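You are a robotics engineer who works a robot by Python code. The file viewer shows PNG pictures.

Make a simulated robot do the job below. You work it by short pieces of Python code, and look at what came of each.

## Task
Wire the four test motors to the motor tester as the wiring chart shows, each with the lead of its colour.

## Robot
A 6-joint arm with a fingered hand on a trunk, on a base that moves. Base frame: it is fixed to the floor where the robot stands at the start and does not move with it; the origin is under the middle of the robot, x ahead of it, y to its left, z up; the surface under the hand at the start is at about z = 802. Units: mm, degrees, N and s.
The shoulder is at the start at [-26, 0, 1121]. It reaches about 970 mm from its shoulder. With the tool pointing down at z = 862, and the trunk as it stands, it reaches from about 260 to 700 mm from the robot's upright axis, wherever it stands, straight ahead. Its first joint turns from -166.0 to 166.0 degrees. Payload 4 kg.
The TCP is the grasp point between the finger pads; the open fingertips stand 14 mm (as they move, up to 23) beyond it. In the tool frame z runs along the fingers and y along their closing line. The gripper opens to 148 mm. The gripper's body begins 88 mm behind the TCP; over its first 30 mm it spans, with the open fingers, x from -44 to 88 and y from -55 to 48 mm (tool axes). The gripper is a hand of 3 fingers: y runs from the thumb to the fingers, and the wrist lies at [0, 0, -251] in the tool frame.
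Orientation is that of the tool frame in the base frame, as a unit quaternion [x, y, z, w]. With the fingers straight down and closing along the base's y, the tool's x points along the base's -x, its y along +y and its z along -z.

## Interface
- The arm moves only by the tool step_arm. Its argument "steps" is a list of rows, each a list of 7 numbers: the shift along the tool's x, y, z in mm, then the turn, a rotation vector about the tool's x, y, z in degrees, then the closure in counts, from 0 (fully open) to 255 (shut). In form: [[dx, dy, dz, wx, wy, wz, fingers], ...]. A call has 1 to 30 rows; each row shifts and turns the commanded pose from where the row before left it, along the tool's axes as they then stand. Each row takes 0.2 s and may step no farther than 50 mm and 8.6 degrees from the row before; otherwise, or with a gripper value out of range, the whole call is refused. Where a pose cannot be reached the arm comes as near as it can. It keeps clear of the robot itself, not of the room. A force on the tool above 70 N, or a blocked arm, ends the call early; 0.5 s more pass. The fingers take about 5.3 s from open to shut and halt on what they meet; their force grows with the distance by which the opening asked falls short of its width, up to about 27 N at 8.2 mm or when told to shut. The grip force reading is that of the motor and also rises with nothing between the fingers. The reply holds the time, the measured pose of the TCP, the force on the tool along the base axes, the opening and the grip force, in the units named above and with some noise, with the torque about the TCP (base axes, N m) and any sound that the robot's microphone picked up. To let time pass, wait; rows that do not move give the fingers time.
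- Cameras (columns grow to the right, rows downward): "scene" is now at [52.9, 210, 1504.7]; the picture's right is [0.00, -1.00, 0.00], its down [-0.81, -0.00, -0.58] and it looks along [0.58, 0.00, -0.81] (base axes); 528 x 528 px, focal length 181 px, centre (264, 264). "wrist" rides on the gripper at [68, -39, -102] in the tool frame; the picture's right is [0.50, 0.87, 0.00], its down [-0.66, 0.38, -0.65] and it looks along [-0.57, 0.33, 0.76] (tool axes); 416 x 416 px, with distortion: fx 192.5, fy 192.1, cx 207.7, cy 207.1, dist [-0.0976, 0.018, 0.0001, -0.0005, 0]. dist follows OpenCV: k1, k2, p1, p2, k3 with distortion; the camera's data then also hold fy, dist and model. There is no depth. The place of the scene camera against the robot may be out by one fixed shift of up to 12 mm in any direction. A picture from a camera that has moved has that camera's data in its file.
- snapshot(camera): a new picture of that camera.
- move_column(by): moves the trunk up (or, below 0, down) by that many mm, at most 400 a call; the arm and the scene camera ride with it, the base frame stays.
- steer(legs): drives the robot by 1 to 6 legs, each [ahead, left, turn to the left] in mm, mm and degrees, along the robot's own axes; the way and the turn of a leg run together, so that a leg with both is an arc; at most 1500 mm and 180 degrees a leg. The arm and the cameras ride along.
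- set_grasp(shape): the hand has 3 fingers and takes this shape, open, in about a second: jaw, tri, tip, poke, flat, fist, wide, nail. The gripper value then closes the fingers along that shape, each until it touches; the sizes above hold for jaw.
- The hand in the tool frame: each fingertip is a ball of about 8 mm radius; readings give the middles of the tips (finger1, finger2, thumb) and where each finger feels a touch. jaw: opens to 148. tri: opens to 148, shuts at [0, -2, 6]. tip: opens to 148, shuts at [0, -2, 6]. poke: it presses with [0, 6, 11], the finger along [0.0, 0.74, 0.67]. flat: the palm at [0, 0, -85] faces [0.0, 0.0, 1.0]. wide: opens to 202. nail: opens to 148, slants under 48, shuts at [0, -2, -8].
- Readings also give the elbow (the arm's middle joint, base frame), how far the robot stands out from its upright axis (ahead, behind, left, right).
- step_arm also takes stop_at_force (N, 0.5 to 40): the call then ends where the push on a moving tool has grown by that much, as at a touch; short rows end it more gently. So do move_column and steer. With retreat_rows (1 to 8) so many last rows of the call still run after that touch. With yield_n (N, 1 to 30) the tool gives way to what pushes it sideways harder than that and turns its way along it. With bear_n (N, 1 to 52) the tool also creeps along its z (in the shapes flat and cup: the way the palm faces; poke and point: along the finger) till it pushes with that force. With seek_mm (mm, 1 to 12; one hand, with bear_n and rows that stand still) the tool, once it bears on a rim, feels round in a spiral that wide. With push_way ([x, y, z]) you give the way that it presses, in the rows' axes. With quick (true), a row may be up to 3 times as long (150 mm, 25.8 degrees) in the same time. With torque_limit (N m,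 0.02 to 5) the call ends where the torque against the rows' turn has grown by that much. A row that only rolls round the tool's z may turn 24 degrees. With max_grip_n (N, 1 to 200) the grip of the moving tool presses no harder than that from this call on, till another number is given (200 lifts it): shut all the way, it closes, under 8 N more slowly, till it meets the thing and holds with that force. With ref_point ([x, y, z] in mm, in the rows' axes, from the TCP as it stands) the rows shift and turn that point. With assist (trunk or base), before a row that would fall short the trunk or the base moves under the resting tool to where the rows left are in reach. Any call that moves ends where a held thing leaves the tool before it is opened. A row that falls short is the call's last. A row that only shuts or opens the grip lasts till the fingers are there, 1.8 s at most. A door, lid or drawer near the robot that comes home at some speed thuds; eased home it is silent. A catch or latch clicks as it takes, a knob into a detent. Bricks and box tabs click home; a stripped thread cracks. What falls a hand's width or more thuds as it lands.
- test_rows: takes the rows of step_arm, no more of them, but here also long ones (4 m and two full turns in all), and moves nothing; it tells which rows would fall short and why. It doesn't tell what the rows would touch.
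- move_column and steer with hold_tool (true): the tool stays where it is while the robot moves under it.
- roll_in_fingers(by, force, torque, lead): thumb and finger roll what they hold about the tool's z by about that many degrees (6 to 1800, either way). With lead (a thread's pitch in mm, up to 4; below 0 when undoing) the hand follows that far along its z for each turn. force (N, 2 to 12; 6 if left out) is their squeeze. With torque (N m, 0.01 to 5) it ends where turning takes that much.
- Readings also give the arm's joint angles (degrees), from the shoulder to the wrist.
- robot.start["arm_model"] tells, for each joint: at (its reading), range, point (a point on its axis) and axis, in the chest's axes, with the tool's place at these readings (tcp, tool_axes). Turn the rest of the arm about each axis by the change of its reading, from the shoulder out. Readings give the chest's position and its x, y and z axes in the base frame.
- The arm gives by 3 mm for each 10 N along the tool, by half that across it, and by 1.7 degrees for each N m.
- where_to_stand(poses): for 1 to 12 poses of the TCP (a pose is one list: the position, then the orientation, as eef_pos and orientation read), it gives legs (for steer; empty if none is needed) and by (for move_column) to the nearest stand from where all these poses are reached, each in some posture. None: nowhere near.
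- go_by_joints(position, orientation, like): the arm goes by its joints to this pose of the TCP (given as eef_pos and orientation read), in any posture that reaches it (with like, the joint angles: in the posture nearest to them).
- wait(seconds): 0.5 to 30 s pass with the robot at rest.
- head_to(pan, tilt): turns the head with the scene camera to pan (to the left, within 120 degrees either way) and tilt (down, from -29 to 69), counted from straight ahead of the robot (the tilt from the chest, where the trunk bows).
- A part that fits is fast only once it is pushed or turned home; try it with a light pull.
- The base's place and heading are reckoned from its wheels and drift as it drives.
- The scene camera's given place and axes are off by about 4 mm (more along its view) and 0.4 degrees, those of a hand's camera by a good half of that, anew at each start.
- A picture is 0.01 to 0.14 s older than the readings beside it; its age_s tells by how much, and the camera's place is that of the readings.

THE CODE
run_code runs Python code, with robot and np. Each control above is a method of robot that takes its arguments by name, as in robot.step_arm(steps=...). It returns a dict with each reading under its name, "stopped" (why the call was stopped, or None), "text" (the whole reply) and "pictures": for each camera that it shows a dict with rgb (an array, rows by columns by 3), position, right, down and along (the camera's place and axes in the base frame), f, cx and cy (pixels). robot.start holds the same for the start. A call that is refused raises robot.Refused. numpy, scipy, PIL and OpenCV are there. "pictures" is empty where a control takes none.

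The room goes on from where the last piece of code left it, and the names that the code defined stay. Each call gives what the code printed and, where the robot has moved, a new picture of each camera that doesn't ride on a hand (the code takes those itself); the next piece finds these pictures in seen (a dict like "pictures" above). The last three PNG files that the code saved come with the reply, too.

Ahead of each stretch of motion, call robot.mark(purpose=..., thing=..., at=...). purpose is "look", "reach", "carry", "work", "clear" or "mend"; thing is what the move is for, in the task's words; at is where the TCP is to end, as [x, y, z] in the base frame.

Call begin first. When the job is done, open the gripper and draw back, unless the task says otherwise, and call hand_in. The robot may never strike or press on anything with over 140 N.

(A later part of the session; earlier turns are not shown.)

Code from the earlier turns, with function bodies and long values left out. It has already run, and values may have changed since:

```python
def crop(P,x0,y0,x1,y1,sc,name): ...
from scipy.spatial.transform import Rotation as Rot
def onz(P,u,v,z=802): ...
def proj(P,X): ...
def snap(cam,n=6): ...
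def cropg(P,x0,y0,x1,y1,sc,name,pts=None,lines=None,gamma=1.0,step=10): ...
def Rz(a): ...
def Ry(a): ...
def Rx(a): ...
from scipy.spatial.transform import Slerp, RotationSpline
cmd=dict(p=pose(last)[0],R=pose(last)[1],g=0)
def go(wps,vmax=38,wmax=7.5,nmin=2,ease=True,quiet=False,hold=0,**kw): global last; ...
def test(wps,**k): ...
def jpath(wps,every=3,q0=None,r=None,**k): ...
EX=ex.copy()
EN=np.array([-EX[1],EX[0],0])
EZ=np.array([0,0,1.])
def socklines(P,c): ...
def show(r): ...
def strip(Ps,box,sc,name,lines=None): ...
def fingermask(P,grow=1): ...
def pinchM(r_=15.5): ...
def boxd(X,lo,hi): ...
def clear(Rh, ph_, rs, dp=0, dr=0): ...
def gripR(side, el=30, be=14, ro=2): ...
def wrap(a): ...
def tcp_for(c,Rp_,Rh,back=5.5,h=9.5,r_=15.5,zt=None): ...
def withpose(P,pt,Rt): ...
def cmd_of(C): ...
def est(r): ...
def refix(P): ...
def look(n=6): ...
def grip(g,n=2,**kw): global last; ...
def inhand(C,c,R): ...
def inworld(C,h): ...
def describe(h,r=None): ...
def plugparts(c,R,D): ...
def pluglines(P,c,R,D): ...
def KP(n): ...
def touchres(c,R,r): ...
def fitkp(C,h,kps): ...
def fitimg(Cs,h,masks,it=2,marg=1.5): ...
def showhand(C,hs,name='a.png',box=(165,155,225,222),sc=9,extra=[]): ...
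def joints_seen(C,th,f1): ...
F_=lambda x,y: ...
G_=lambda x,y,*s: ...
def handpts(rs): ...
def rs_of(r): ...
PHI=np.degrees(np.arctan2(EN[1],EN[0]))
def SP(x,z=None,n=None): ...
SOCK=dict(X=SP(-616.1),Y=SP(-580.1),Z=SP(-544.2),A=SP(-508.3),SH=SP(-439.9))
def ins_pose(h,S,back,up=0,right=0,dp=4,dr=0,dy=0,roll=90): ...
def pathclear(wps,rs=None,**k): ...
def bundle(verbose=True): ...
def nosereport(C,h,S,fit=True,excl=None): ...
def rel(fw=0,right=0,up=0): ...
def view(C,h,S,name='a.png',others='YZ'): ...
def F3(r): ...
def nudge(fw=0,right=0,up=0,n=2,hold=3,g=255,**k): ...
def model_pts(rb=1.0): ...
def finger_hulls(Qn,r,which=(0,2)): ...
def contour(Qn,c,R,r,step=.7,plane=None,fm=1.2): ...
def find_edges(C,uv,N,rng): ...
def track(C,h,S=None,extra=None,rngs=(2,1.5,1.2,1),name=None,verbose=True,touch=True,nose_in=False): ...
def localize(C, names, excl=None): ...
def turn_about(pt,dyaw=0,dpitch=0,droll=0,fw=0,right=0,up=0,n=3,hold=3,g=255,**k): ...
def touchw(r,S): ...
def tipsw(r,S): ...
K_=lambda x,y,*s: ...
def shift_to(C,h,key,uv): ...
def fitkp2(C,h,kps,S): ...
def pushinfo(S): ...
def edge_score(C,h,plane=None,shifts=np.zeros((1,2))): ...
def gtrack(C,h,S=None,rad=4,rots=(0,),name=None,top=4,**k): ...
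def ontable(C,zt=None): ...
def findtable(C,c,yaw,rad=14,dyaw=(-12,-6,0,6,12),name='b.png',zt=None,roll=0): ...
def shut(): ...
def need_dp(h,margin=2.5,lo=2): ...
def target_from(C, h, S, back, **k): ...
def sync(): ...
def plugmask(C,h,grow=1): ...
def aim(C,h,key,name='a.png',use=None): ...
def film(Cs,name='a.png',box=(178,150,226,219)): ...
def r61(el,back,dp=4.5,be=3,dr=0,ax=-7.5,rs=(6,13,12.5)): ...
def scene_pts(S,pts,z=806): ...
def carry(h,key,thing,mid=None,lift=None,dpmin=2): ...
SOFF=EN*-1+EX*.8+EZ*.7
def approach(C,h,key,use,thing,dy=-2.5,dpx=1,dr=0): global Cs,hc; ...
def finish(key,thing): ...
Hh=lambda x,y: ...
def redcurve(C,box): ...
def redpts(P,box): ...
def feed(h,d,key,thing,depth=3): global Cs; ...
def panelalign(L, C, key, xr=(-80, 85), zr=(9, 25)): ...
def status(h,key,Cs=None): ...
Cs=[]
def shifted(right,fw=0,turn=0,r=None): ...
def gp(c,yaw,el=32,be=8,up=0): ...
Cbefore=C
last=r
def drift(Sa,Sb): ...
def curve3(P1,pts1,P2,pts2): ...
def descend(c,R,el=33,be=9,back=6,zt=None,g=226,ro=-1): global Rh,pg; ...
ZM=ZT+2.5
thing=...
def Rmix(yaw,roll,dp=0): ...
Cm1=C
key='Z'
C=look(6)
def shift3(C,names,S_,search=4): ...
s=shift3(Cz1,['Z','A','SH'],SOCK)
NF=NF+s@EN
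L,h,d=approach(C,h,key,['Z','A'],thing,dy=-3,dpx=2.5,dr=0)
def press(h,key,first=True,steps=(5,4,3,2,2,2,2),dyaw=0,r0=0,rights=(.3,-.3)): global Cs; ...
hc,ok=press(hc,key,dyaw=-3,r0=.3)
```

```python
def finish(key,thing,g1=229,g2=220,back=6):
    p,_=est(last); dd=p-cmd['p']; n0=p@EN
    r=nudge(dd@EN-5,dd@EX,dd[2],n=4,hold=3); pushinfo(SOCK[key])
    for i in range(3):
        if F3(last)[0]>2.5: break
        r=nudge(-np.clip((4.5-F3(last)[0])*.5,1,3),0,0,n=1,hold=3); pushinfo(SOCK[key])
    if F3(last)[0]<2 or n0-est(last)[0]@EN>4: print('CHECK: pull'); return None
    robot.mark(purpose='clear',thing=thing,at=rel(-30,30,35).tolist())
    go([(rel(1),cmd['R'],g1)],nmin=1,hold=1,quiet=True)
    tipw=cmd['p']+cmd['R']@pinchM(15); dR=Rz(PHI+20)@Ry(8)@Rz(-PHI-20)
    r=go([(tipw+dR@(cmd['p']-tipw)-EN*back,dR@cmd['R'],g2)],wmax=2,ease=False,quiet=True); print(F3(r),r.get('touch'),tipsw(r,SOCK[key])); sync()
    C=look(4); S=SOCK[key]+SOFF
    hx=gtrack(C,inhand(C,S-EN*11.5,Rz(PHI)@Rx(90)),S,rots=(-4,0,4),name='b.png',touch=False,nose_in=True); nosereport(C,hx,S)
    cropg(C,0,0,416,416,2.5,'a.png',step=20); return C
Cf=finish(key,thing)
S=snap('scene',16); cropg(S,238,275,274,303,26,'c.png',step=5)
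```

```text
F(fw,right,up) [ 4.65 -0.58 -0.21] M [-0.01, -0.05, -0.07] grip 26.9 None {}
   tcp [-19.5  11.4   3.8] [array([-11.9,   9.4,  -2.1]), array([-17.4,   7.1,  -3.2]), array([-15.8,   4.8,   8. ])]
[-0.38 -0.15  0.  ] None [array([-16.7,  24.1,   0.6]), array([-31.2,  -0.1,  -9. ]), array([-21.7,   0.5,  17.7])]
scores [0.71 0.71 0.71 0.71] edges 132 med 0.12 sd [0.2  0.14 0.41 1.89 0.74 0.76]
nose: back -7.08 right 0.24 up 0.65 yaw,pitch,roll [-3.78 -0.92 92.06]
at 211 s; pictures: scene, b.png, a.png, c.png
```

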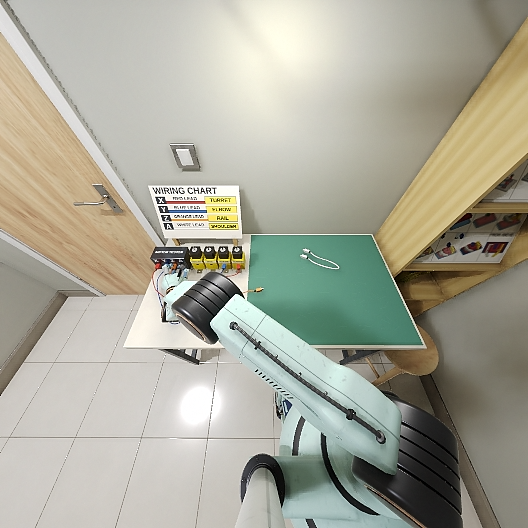

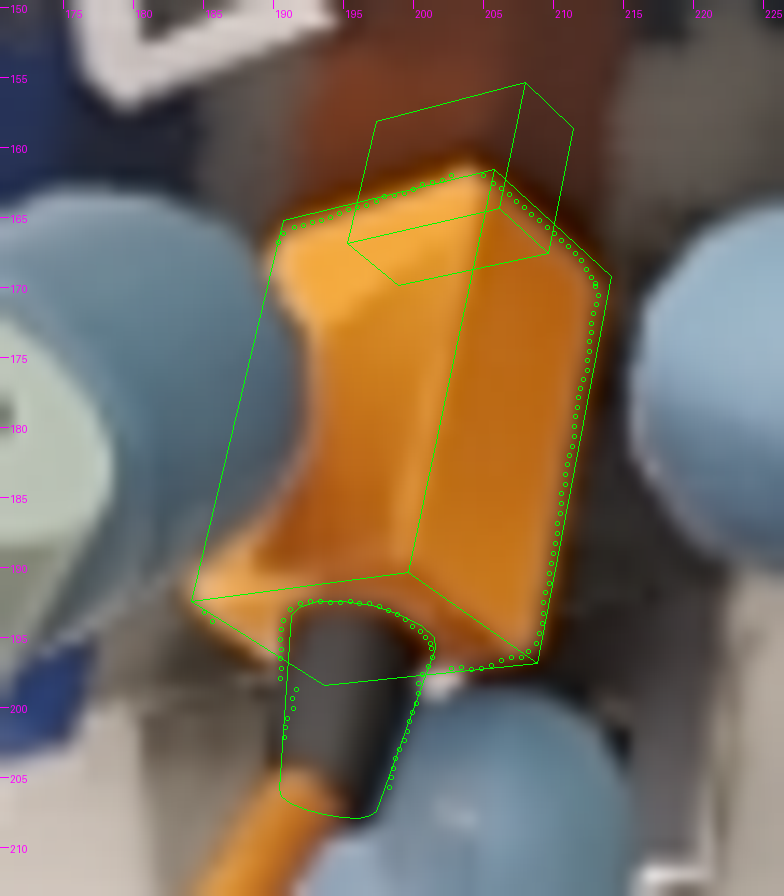

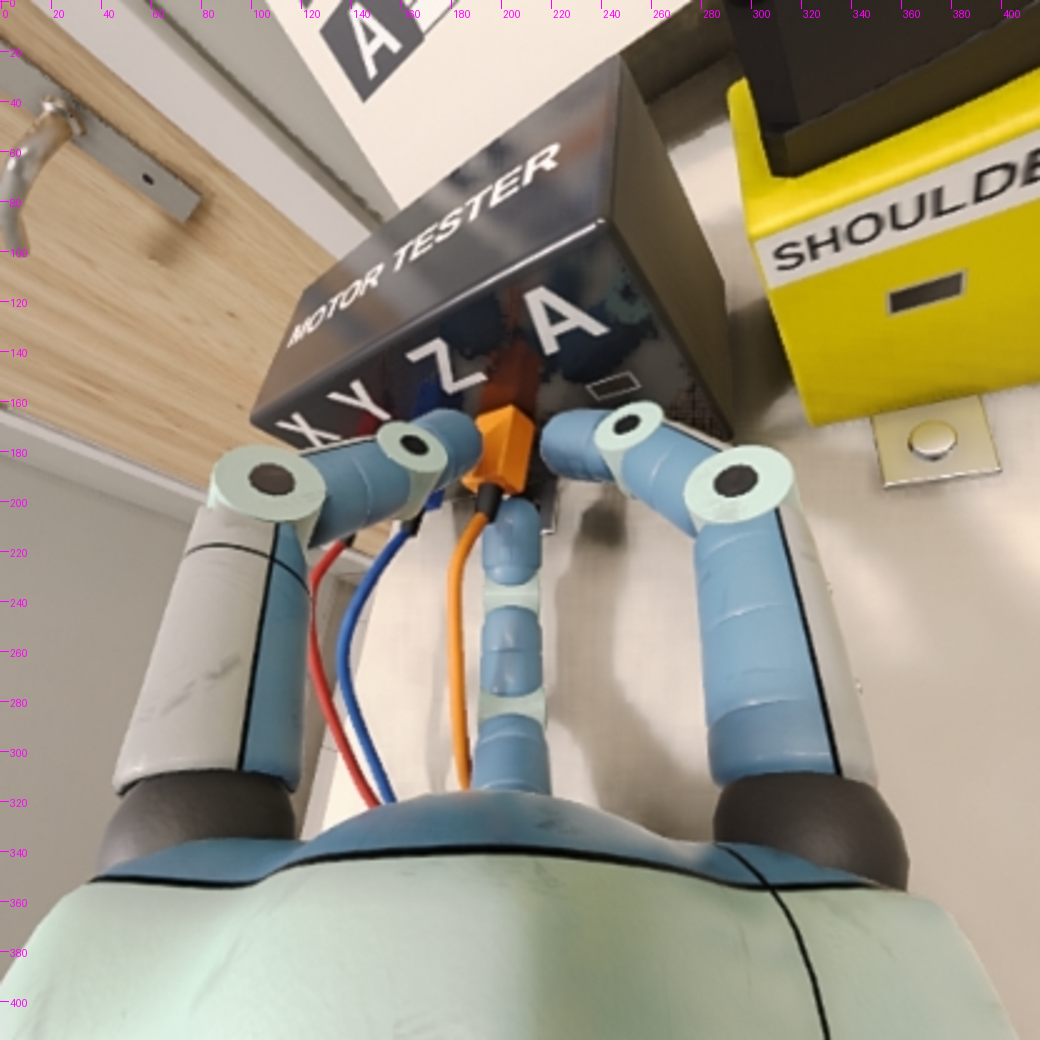

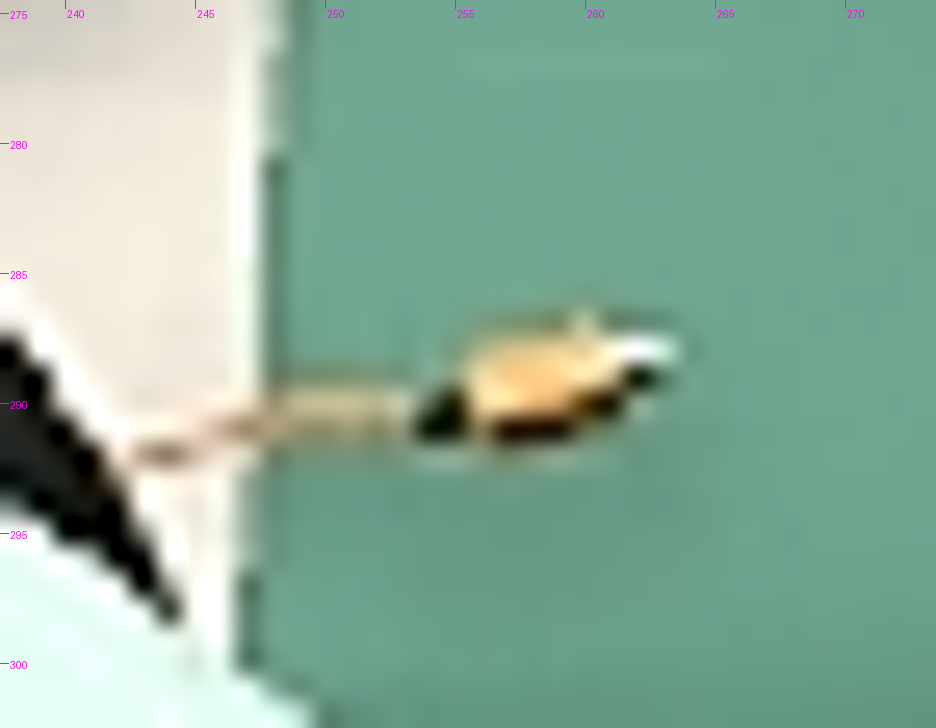

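```python
a=onz(S,254,290.7,811); b=onz(S,262.6,288.3,811); cB=onz(S,258.2,289.3,811); yB=np.degrees(np.arctan2(*(b-a)[1::-1])); print(cB,yB,np.linalg.norm(b-a))
# offset of the scene camera, from the plugs in the motors
print('TU plug seen at',proj(S,SOCK['TU']-EN*12),'EL',proj(S,SOCK['EL']-EN*12)); cropg(S,215,255,251,283,26,'c.png',step=5,pts=np.r_[proj(S,SOCK['TU']-EN*12),proj(S,SOCK['EL']-EN*12)])
pg,Rg=gp(cB,yB,31,8,up=20)
R0=cmd['R']; sl=Slerp([0,1],Rot.from_matrix([R0,Rg]))
wps=[(rel(-10,18,1),R0,218),(rel(-26,45,28),sl(.03).as_matrix(),215),(np.array([575,470,905.]),sl(.3).as_matrix(),215),(np.array([575,330,895.]),sl(.7).as_matrix(),215),(pg+[-3,8,18],sl(.97).as_matrix(),215),(pg,Rg,215)]
pathclear(wps,vmax=30); jpath(wps,vmax=30); test(wps,vmax=30)
Bc=curve3(Cm1,[(343,246),(338,235),(331,224),(320,212),(305,199),(280,180),(260,162)],Cbefore,[(189,193),(180,208),(170,226),(160,248),(150,278),(140,310),(135,328)]); print(np.c_[((Bc[:,:3]-SOCK['EL'])@np.c_[EN,EX,EZ]),Bc[:,3]].round(1))
```

```text
[572.88 245.38 811.  ] -65.3467953239739 38.277387489965015
TU plug seen at [[238.55 266.33]] EL [[224.88 266.26]]
table [15. 15. 25. 48. 61. 71. 77. 77. 76. 75. 72. 70. 66. 57. 44. 29. 17.]
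boxes [ 8. 15. 26. 38. 51. 59. 64. 66. 69. 72. 73. 74. 77. 78. 62. 45. 37.]
0 [609. 618. 847.] [-57.  70.  73.  46. -52. 129.] 0.0
3 [587. 564. 878.] [-58.  59.  90.  49. -54. 130.] 0.0
6 [575. 474. 905.] [-59.  47.  97.  82. -49.  98.] 0.0
9 [575. 387. 901.] [-56.  45.  95. 110. -56.  67.] 0.0
12 [574. 311. 890.] [-52.  50.  87. 126. -71.  47.] 0.0
15 [567. 257. 851.] [-48.  62.  75. 133. -87.  36.] 0.0
16 [570. 252. 838.] [-47.  64.  73. 133. -88.  35.] 0.0
16 every row is in reach
fingertips at the last pose, as now bent (base frame): [[575.0, 239.0, 850.0], [557.0, 249.0, 828.0], [586.0, 256.0, 828.0]]
[[  -92.3    15.4    40.3     2. ]
 [  -92.9     6.     35.      5. ]
 [  -91.3    -5.8    26.4     7. ]
 [  -84.2   -25.1     8.7     7.4]
 [  -63.1   -62.4   -29.8     5.4]
 [ 2494.8 -2590.  -3093.5     0. ]
 [ -100.4  -140.6   -89.2     0.1]]
at 211 s; pictures: scene, c.png
```

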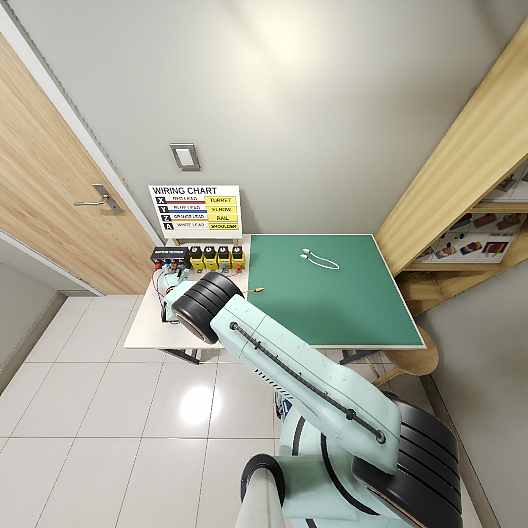

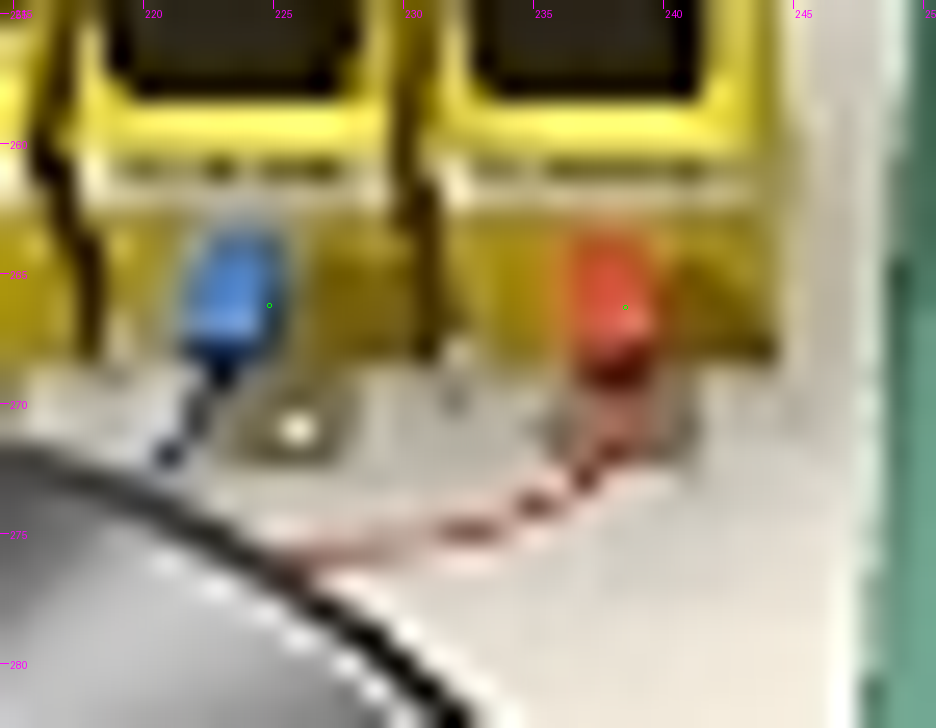

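```python
cB=onz(S,258.2+1.1,289.3+.5,811); print(cB)
pg,Rg=gp(cB,yB,31,6,up=20.5); pg=pg+Rz(yB)[:,1]*5
sl=Slerp([0,1],Rot.from_matrix([R0,Rg]))
w1=[(rel(-9,18,1),R0,218),(rel(-26,45,28),sl(.03).as_matrix(),215)]
r=go(w1,vmax=12,ease=False,quiet=True); print(F3(r),r.get('touch')); Cz2=look(4)
thing='free plug of the orange lead'
robot.mark(purpose='reach',thing=thing,at=gp(cB,yB,31,6,up=2.5)[0].tolist())
w2=[(np.array([575,470,903.]),sl(.3).as_matrix(),215),(np.array([568,330,895.]),sl(.7).as_matrix(),215),(pg+[-3,8,18],sl(.97).as_matrix(),215),(pg,Rg,215)]
r=go(w2,vmax=26,hold=1); print(r['joint angles'])
C=look(6); S=snap('scene',6); cropg(C,0,0,416,416,2.5,'a.png',step=20); cropg(Cz2,0,0,416,416,2.5,'c.png',step=20)
c,R=findtable(C,cB,yB,zt=ZM); Cb1=C
```

```text
[571.12 240.38 811.  ]
[-0.6  -0.07  0.6 ] None
{'stopped': None, 'time_s': 216.1, 'eef_pos': [574.4, 249.4, 838.9], 'force': [0.5, 0.5, -0.4], 'moment': [-0.01, -0.04, -0.01], 'finger_gap': 21.7, 'finger_force': 0.0, 'fingertips': [[16.4, 10.1, 5.3], [-17.4, 9.1, 5.9], [0.4, -19.5, 5.6]]}
err [ 1.88 -0.03  0.37] [-0.02  0.23 -0.08]
[-47.2, 63.3, 0.0, 74.6, 131.4, -86.6, 34.7]
scores [0.42 0.42 0.39 0.32 0.26] plug [571.92 240.   811.52] yaw -65.1
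at 216 s; pictures: scene, a.png, c.png, b.png
```

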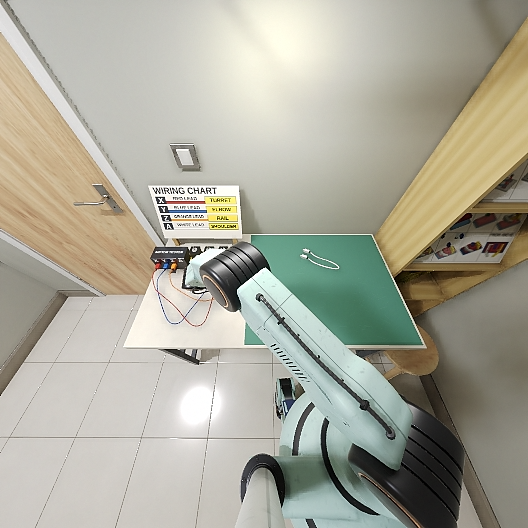

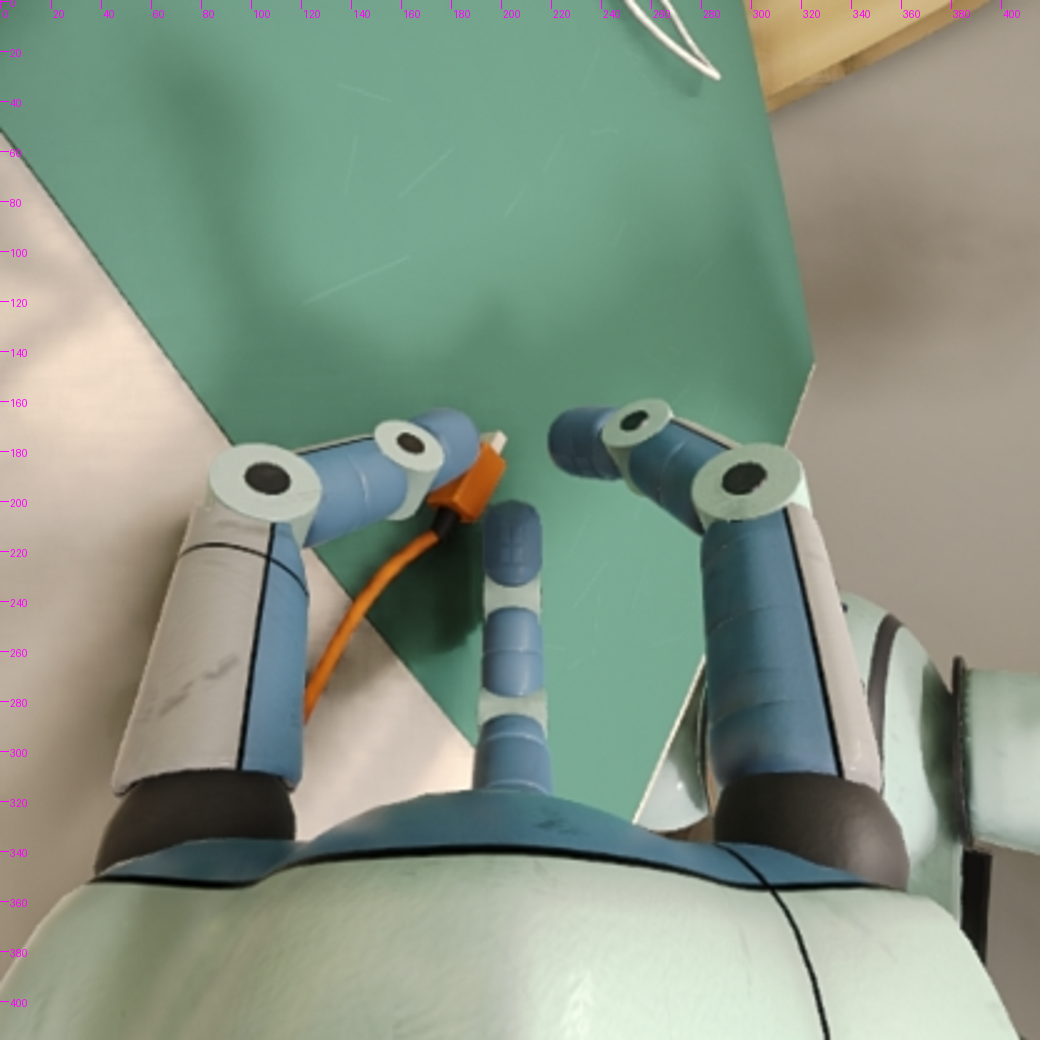

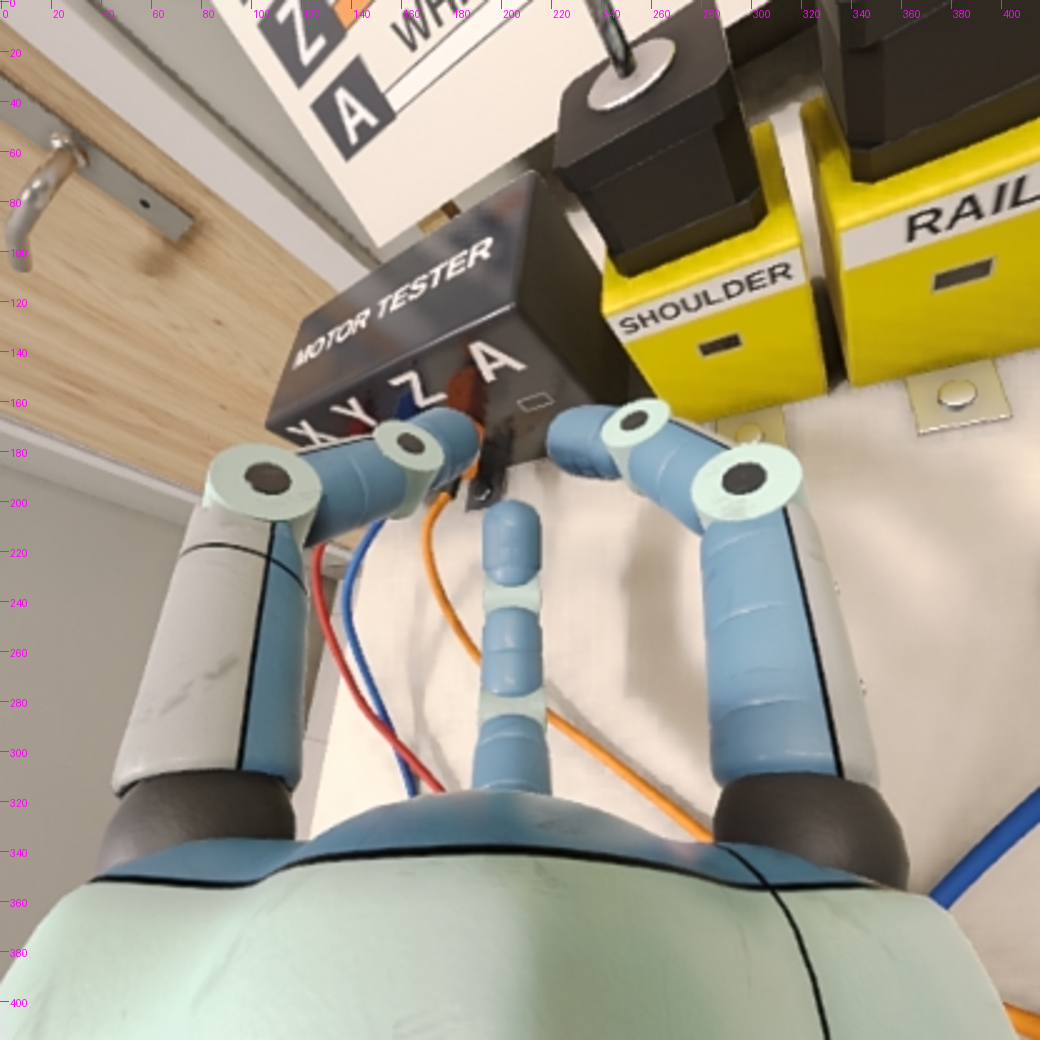

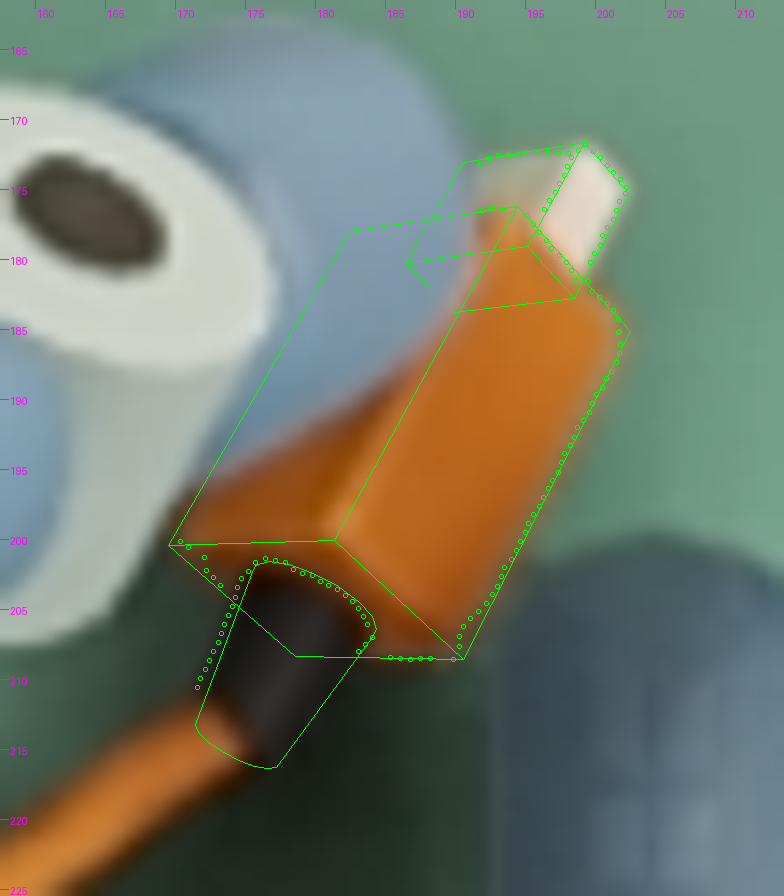

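```python
print(est(last)[0]-cmd['p'],C['pt']-cmd['p']); cmd['p']=(C['pt']*.7+cmd['p']*.3)
C,h=descend(c,R,el=31,be=7,back=6.3,zt=ZM); Cb2=C
```

```text
[ 1.15 -0.84  1.17] [ 1.15 -0.84  1.17]
down True [-0.15  1.54 -0.4 ] [None, [-33.8, 13.4, -3.6], [-3.6, -9.9, 6.7]] [0.7, -1.4, 0.5] [0.01, 0.01, 0.01]
scores [0.44 0.44 0.44 0.43 0.43] plug [572.58 241.73 811.45] yaw -68.7
tips in plug frame [array([ 4.55, -2.35, 19.07]), array([ -8.88, -14.7 ,  -1.1 ]), array([-7.7 , 11.88, -0.61])]
touch in plug frame [None, array([-24.85, -28.59,  -9.27]), array([-6.59,  5.59, -1.58])]
el 31.1 beta 2.7 pinch line [0.06 1.   0.02]
at 219 s; pictures: scene, b.png
```

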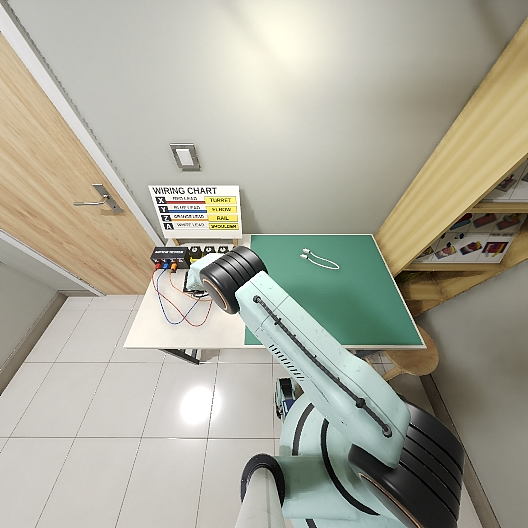

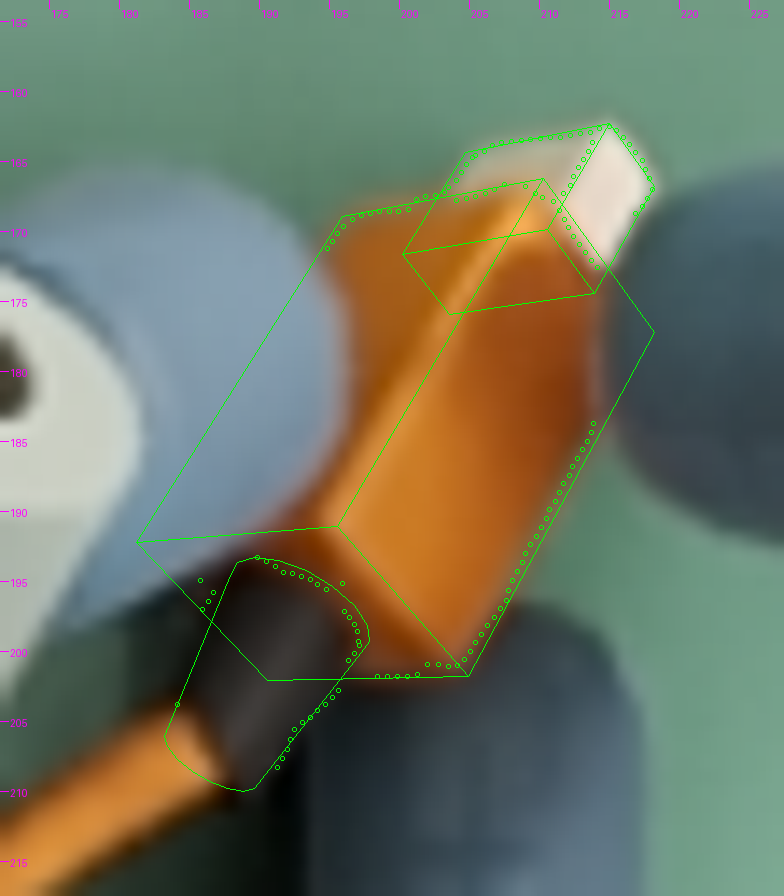

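```python
Rp=Rz(-67)
go([(cmd['p']+Rp@[2.4,.8,.6],cmd['R'],226)],nmin=1,quiet=True)
shut(); C=look(4); h=gtrack(C,h,rad=5,rots=(-4,0,4),name='b.png'); describe(h)
tt=[h[1].T@(np.array(t)-h[0]) for t in last['fingertips']]
if abs(tt[1][2]+tt[2][2])/2<4 and (tt[1][0]+tt[2][0])/2>-9.5:
    key='RA'; thing='orange lead to the RAIL motor'
    robot.mark(purpose='carry',thing=thing,at=ins_pose(h,SOCK[key],3,dp=5)[0].tolist())
    p0=cmd['p']; R0=cmd['R']
    r=go([(p0+[0,0,12],R0,255),(p0+[-4,6,30],R0,255)],vmax=8,ease=False,quiet=True)
    C=look(4); h=gtrack(C,h,rad=3,rots=(-4,0,4),name='b.png'); describe(h); print(need_dp(h),last['finger_force'])
S=snap('scene',8); crop(S,125,228,275,352,7,'c.png'); cropg(C,0,0,416,416,2.5,'a.png',step=20)
```

```text
{'stopped': None, 'time_s': 221.2, 'eef_pos': [570.5, 245.9, 820.6], 'force': [-0.1, -0.3, 0.0], 'moment': [0.0, -0.02, 0.04], 'finger_gap': 14.6, 'finger_force': 7.6, 'fingertips': [[6.5, 3.7, 2.9], [-9.9, 8.1, 3.9], [0.1, -12.9, 5.3]]}
{'mean force': [0.27, -0.04, 0.53], 'touch': [[1.1, 4.0, 7.7], [-8.4, 2.7, 5.1], [-1.6, -7.8, 4.3]]}
scores [0.35 0.35 0.34 0.34] edges 96 med 0.18 sd [0.42 0.24 0.77 1.41 0.87 0.55]
tips in plug frame [array([-3.1 , -1.6 , 14.22]), array([ -9.28, -11.87,   2.14]), array([-7.61, 11.37,  2.66])]
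touch in plug frame [array([-1.57, -3.87,  7.53]), array([-8.65, -6.29,  0.99]), array([-8.22,  6.  ,  3.46])]
el 31.8 beta -0.7 pinch line [0.06 0.99 0.12]
scores [0.51 0.51 0.51 0.44] edges 115 med 0.20 sd [0.37 0.2  0.65 1.23 0.65 0.38]
tips in plug frame [array([-4.3 , -2.62, 13.96]), array([ -8.67, -11.62,   1.27]), array([-7.57, 10.76,  2.21])]
touch in plug frame [array([-3.07, -3.87,  7.08]), array([-8.15, -5.81,  1.14]), array([-7.36,  5.07,  2.21])]
el 31.0 beta 0.2 pinch line [0.05 1.   0.07]
5.5 9.0
at 222 s; pictures: scene, b.png, c.png, a.png
```

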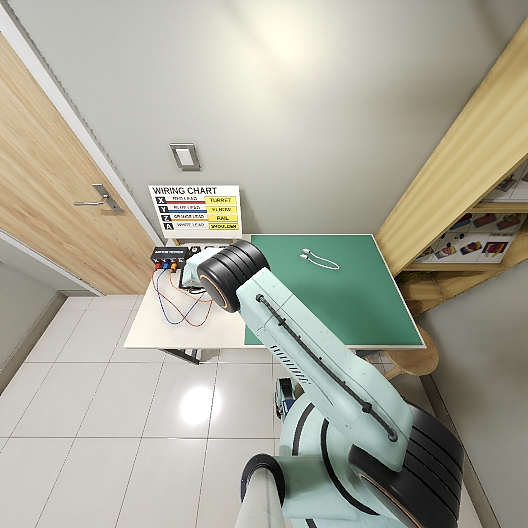

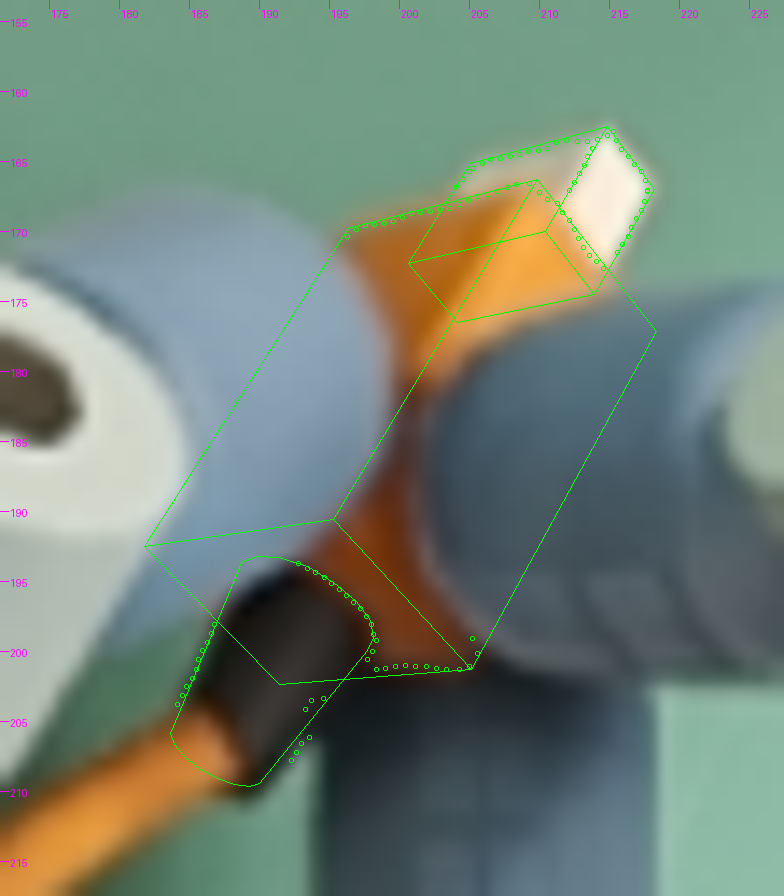

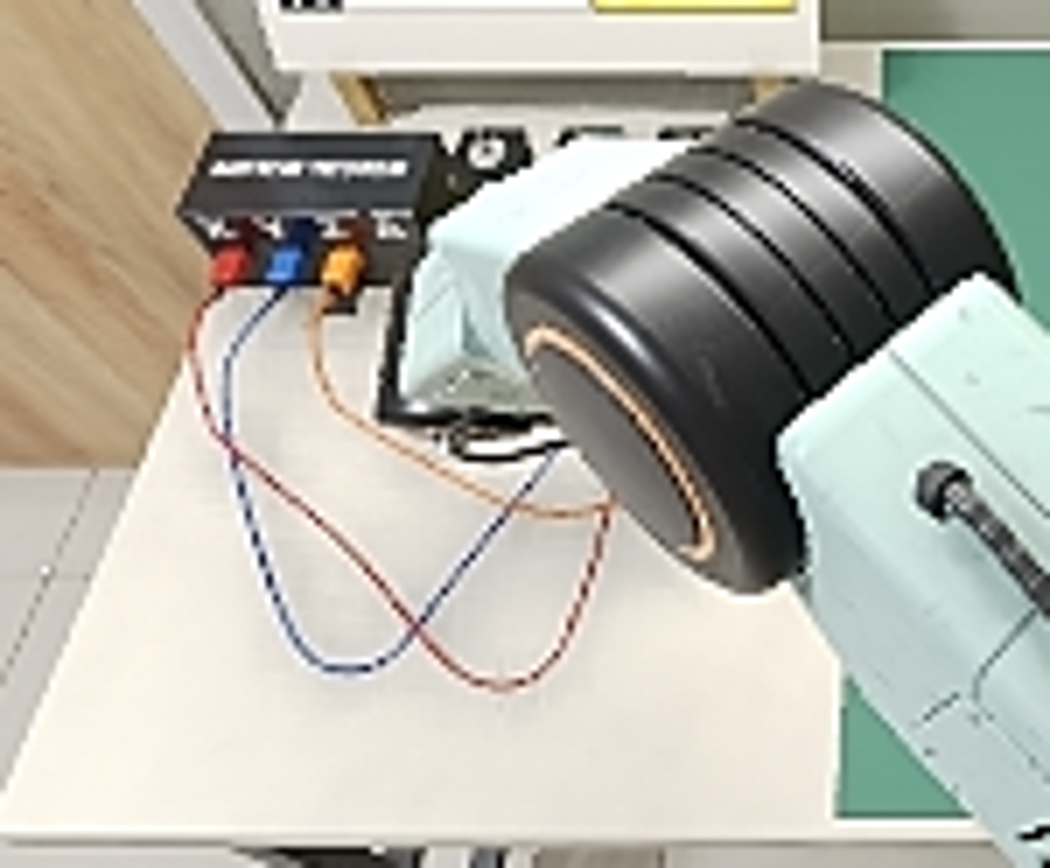

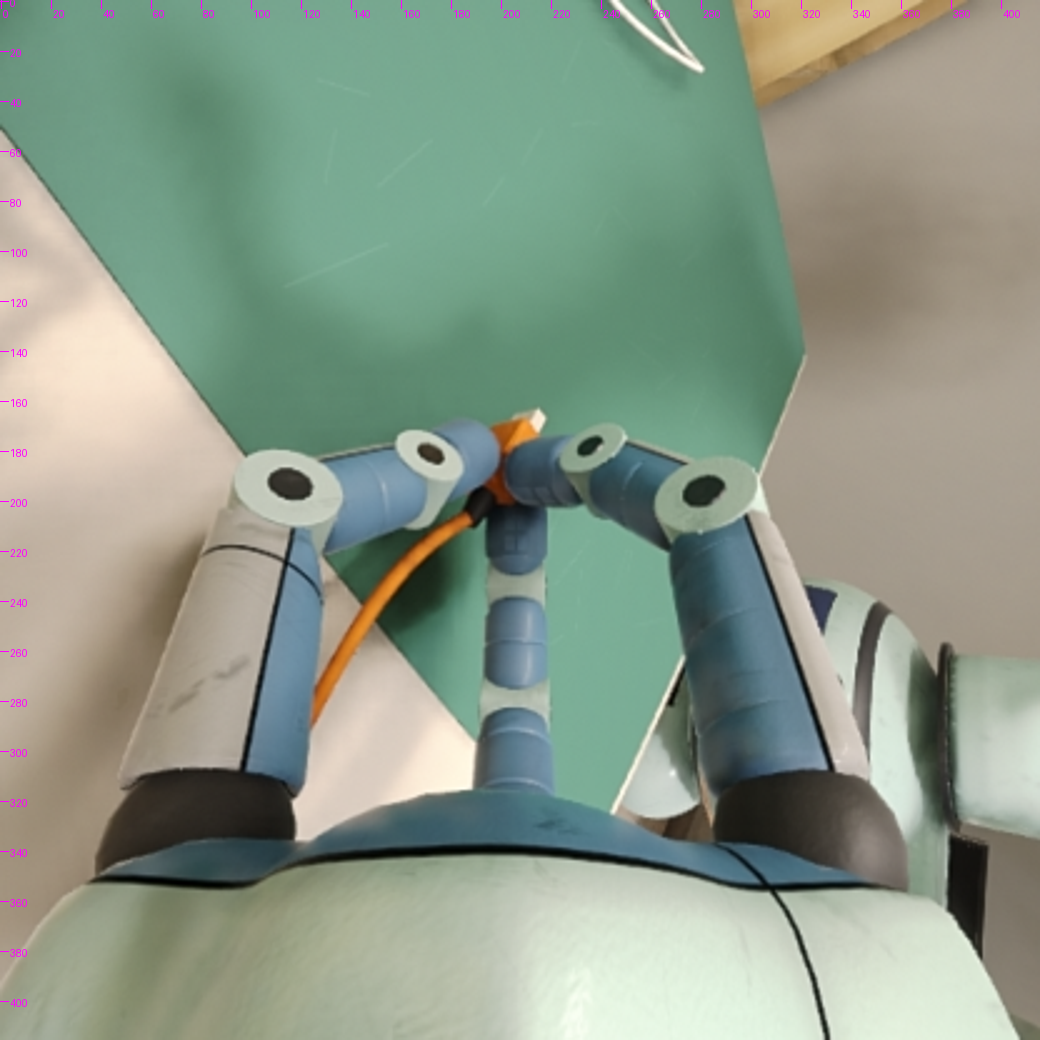

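```python
pa,Ra=ins_pose(h,SOCK[key],18,24,dp=7,dy=-6,dr=-1.5); R0=cmd['R']; sl=Slerp([0,1],Rot.from_matrix([R0,Ra])); print(pa)
wps=[(np.array([558,275,880.]),sl(.12).as_matrix(),255),(np.array([556,345,898.]),sl(.5).as_matrix(),255),(np.array([580,420,895.]),sl(.88).as_matrix(),255),(pa,Ra,255)]
pathclear(wps,vmax=22,wmax=6); jpath(wps,vmax=22,wmax=6); rr=test(wps,vmax=22,wmax=6)
if 'every row' in rr['text']:
    r=go(wps,vmax=22,wmax=6,hold=1); sync()
    C=look(6); h=gtrack(C,h,rad=3,rots=(-4,0,4),name='b.png'); describe(h); print(need_dp(h)); Cr1=C
    S=snap('scene',8); crop(S,125,228,275,352,7,'c.png'); cropg(C,0,0,416,416,2.5,'a.png',step=20,lines=socklines(C,SOCK[key]))
```

```text
[609.55 455.4  869.14]
table [30. 37. 50. 59. 63. 67. 70. 72. 73. 73. 72. 71. 70. 69. 68. 65. 61. 50. 37. 30.]
boxes [44. 53. 73. 93. 98. 98. 98. 98. 98. 97. 97. 95. 92. 88. 83. 76. 68. 53. 38. 31.]
0 [567. 254. 850.] [-48.  62.  75. 132. -87.  35.] 0.0
3 [558. 276. 881.] [-52.  52.  88. 128. -77.  44.] 0.0
6 [556. 308. 893.] [-55.  44. 100. 116. -63.  60.] 0.0
9 [556. 341. 898.] [-56.  40. 110.  95. -54.  84.] 0.0
12 [561. 374. 898.] [-56.  42. 117.  67. -55. 114.] 0.0
15 [575. 408. 896.] [-53.  47. 119.  42. -66. 137.] 0.0
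18 [603. 449. 875.] [-48.  59. 110.  25. -78. 148.] 0.0
19 [610. 455. 869.] [-47.  61. 108.  23. -80. 150.] 0.0
19 every row is in reach
fingertips at the last pose, as now bent (base frame): [[615.0, 450.0, 866.0], [609.0, 462.0, 857.0], [613.0, 462.0, 879.0]]
{'stopped': None, 'time_s': 226.7, 'eef_pos': [609.6, 453.5, 867.9], 'force': [-0.1, 0.6, 0.4], 'moment': [0.0, 0.04, 0.01], 'finger_gap': 13.7, 'finger_force': 9.5, 'fingertips': [[5.4, 3.4, 2.2], [-11.1, 7.9, 5.2], [0.1, -12.9, 5.3]]}
{'touch': [[0.5, 3.0, 8.3], [-7.5, 3.0, 5.3], [-2.5, -7.9, 5.4]]}
err [ 0.05 -1.9  -1.24] [-0.34  0.02 -0.04]
scores [0.6 0.6 0.6 0.6] edges 127 med 0.23 sd [0.32 0.19 0.58 1.37 0.59 0.38]
tips in plug frame [array([-4.44, -0.63, 13.78]), array([ -8.39, -12.31,   1.56]), array([-6.96, 11.27,  1.31])]
touch in plug frame [array([-1.35, -2.84,  6.93]), array([-7.55, -6.32,  2.2 ]), array([-7.15,  5.64,  1.38])]
el 28.5 beta 3.5 pinch line [0.07 1.   0.02]
3.5
at 227 s; pictures: scene, b.png, c.png, a.png
```

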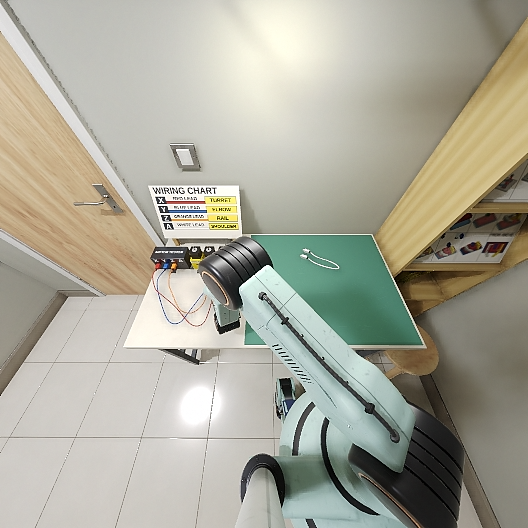

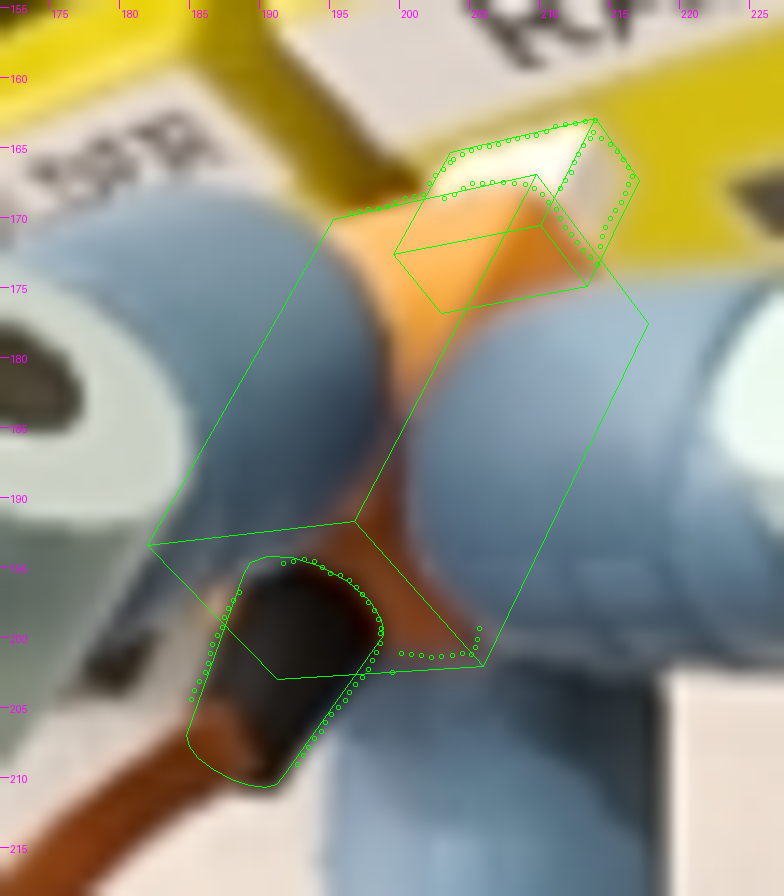

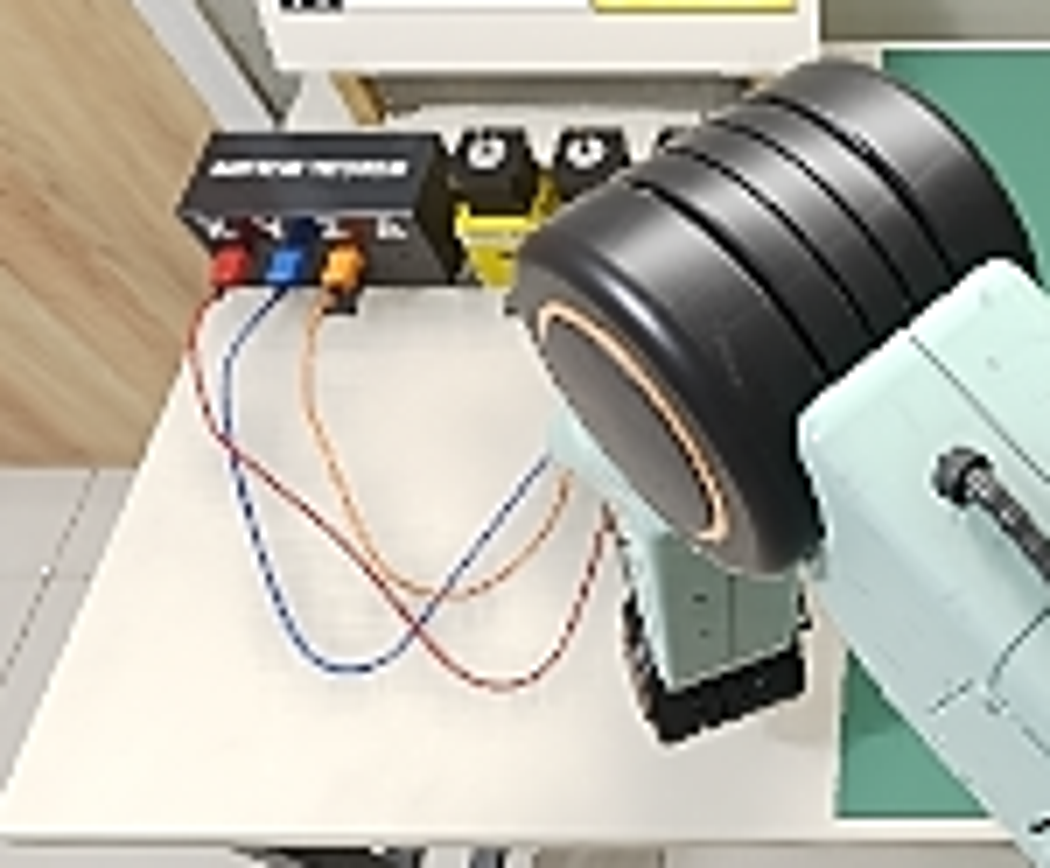

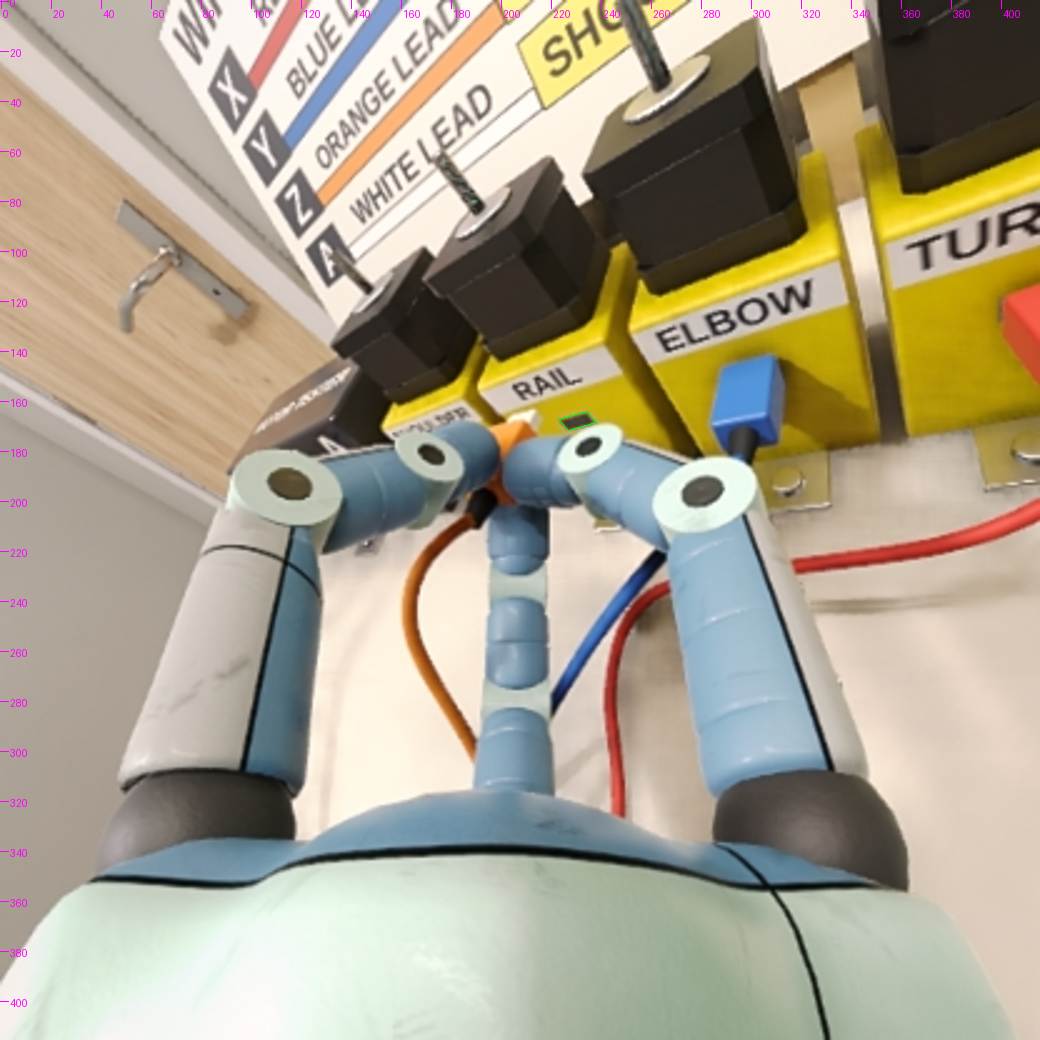

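```python
B3=np.c_[EN,EX,EZ]
Bc=curve3(Cr1,[(264,221),(250,239),(236,258),(223,280)],Cm1,[(345,249),(339,237),(331,225),(320,213),(305,199),(280,180),(260,162)]); print(np.c_[((Bc[:,:3]-SOCK['EL'])@B3),Bc[:,3]].round(1))
for dy in (-3,-8):
  for back in (4,-8):
    p,R=ins_pose(h,SOCK[key]+SOFF,back,dp=7,dy=dy,dr=-2); H,rad,nm=handpts(rs_of(last)); X=(H@R.T+p-SOCK['EL'])@B3
    print(dy,back,[(n_,X[nm==n_][[0,6]].round(0).tolist()) for n_ in ['f11','f21']])
cropg(Cm1,290,185,370,275,10,'a.png',step=10,pts=proj(Cm1,np.array([SOCK['EL']-EN*s for s in np.arange(0,80,5)])))
```

```text
[[-64.1 -13.8  13.9   0.3]
 [-73.7 -21.6  12.    0.1]
 [-83.9 -30.    8.7   0.1]
 [-96.5 -37.6   5.6   0.1]]
-3 4 [('f11', [[-34.0, -27.0, 5.0], [-54.0, 0.0, 9.0]]), ('f21', [[-55.0, -61.0, -18.0], [-87.0, -54.0, -24.0]])]
-3 -8 [('f11', [[-22.0, -27.0, 5.0], [-42.0, 0.0, 9.0]]), ('f21', [[-43.0, -61.0, -18.0], [-75.0, -54.0, -24.0]])]
-8 4 [('f11', [[-37.0, -29.0, 5.0], [-60.0, -4.0, 9.0]]), ('f21', [[-55.0, -65.0, -18.0], [-88.0, -61.0, -24.0]])]
-8 -8 [('f11', [[-25.0, -29.0, 5.0], [-48.0, -4.0, 9.0]]), ('f21', [[-43.0, -65.0, -18.0], [-76.0, -61.0, -24.0]])]
at 227 s; pictures: a.png
```

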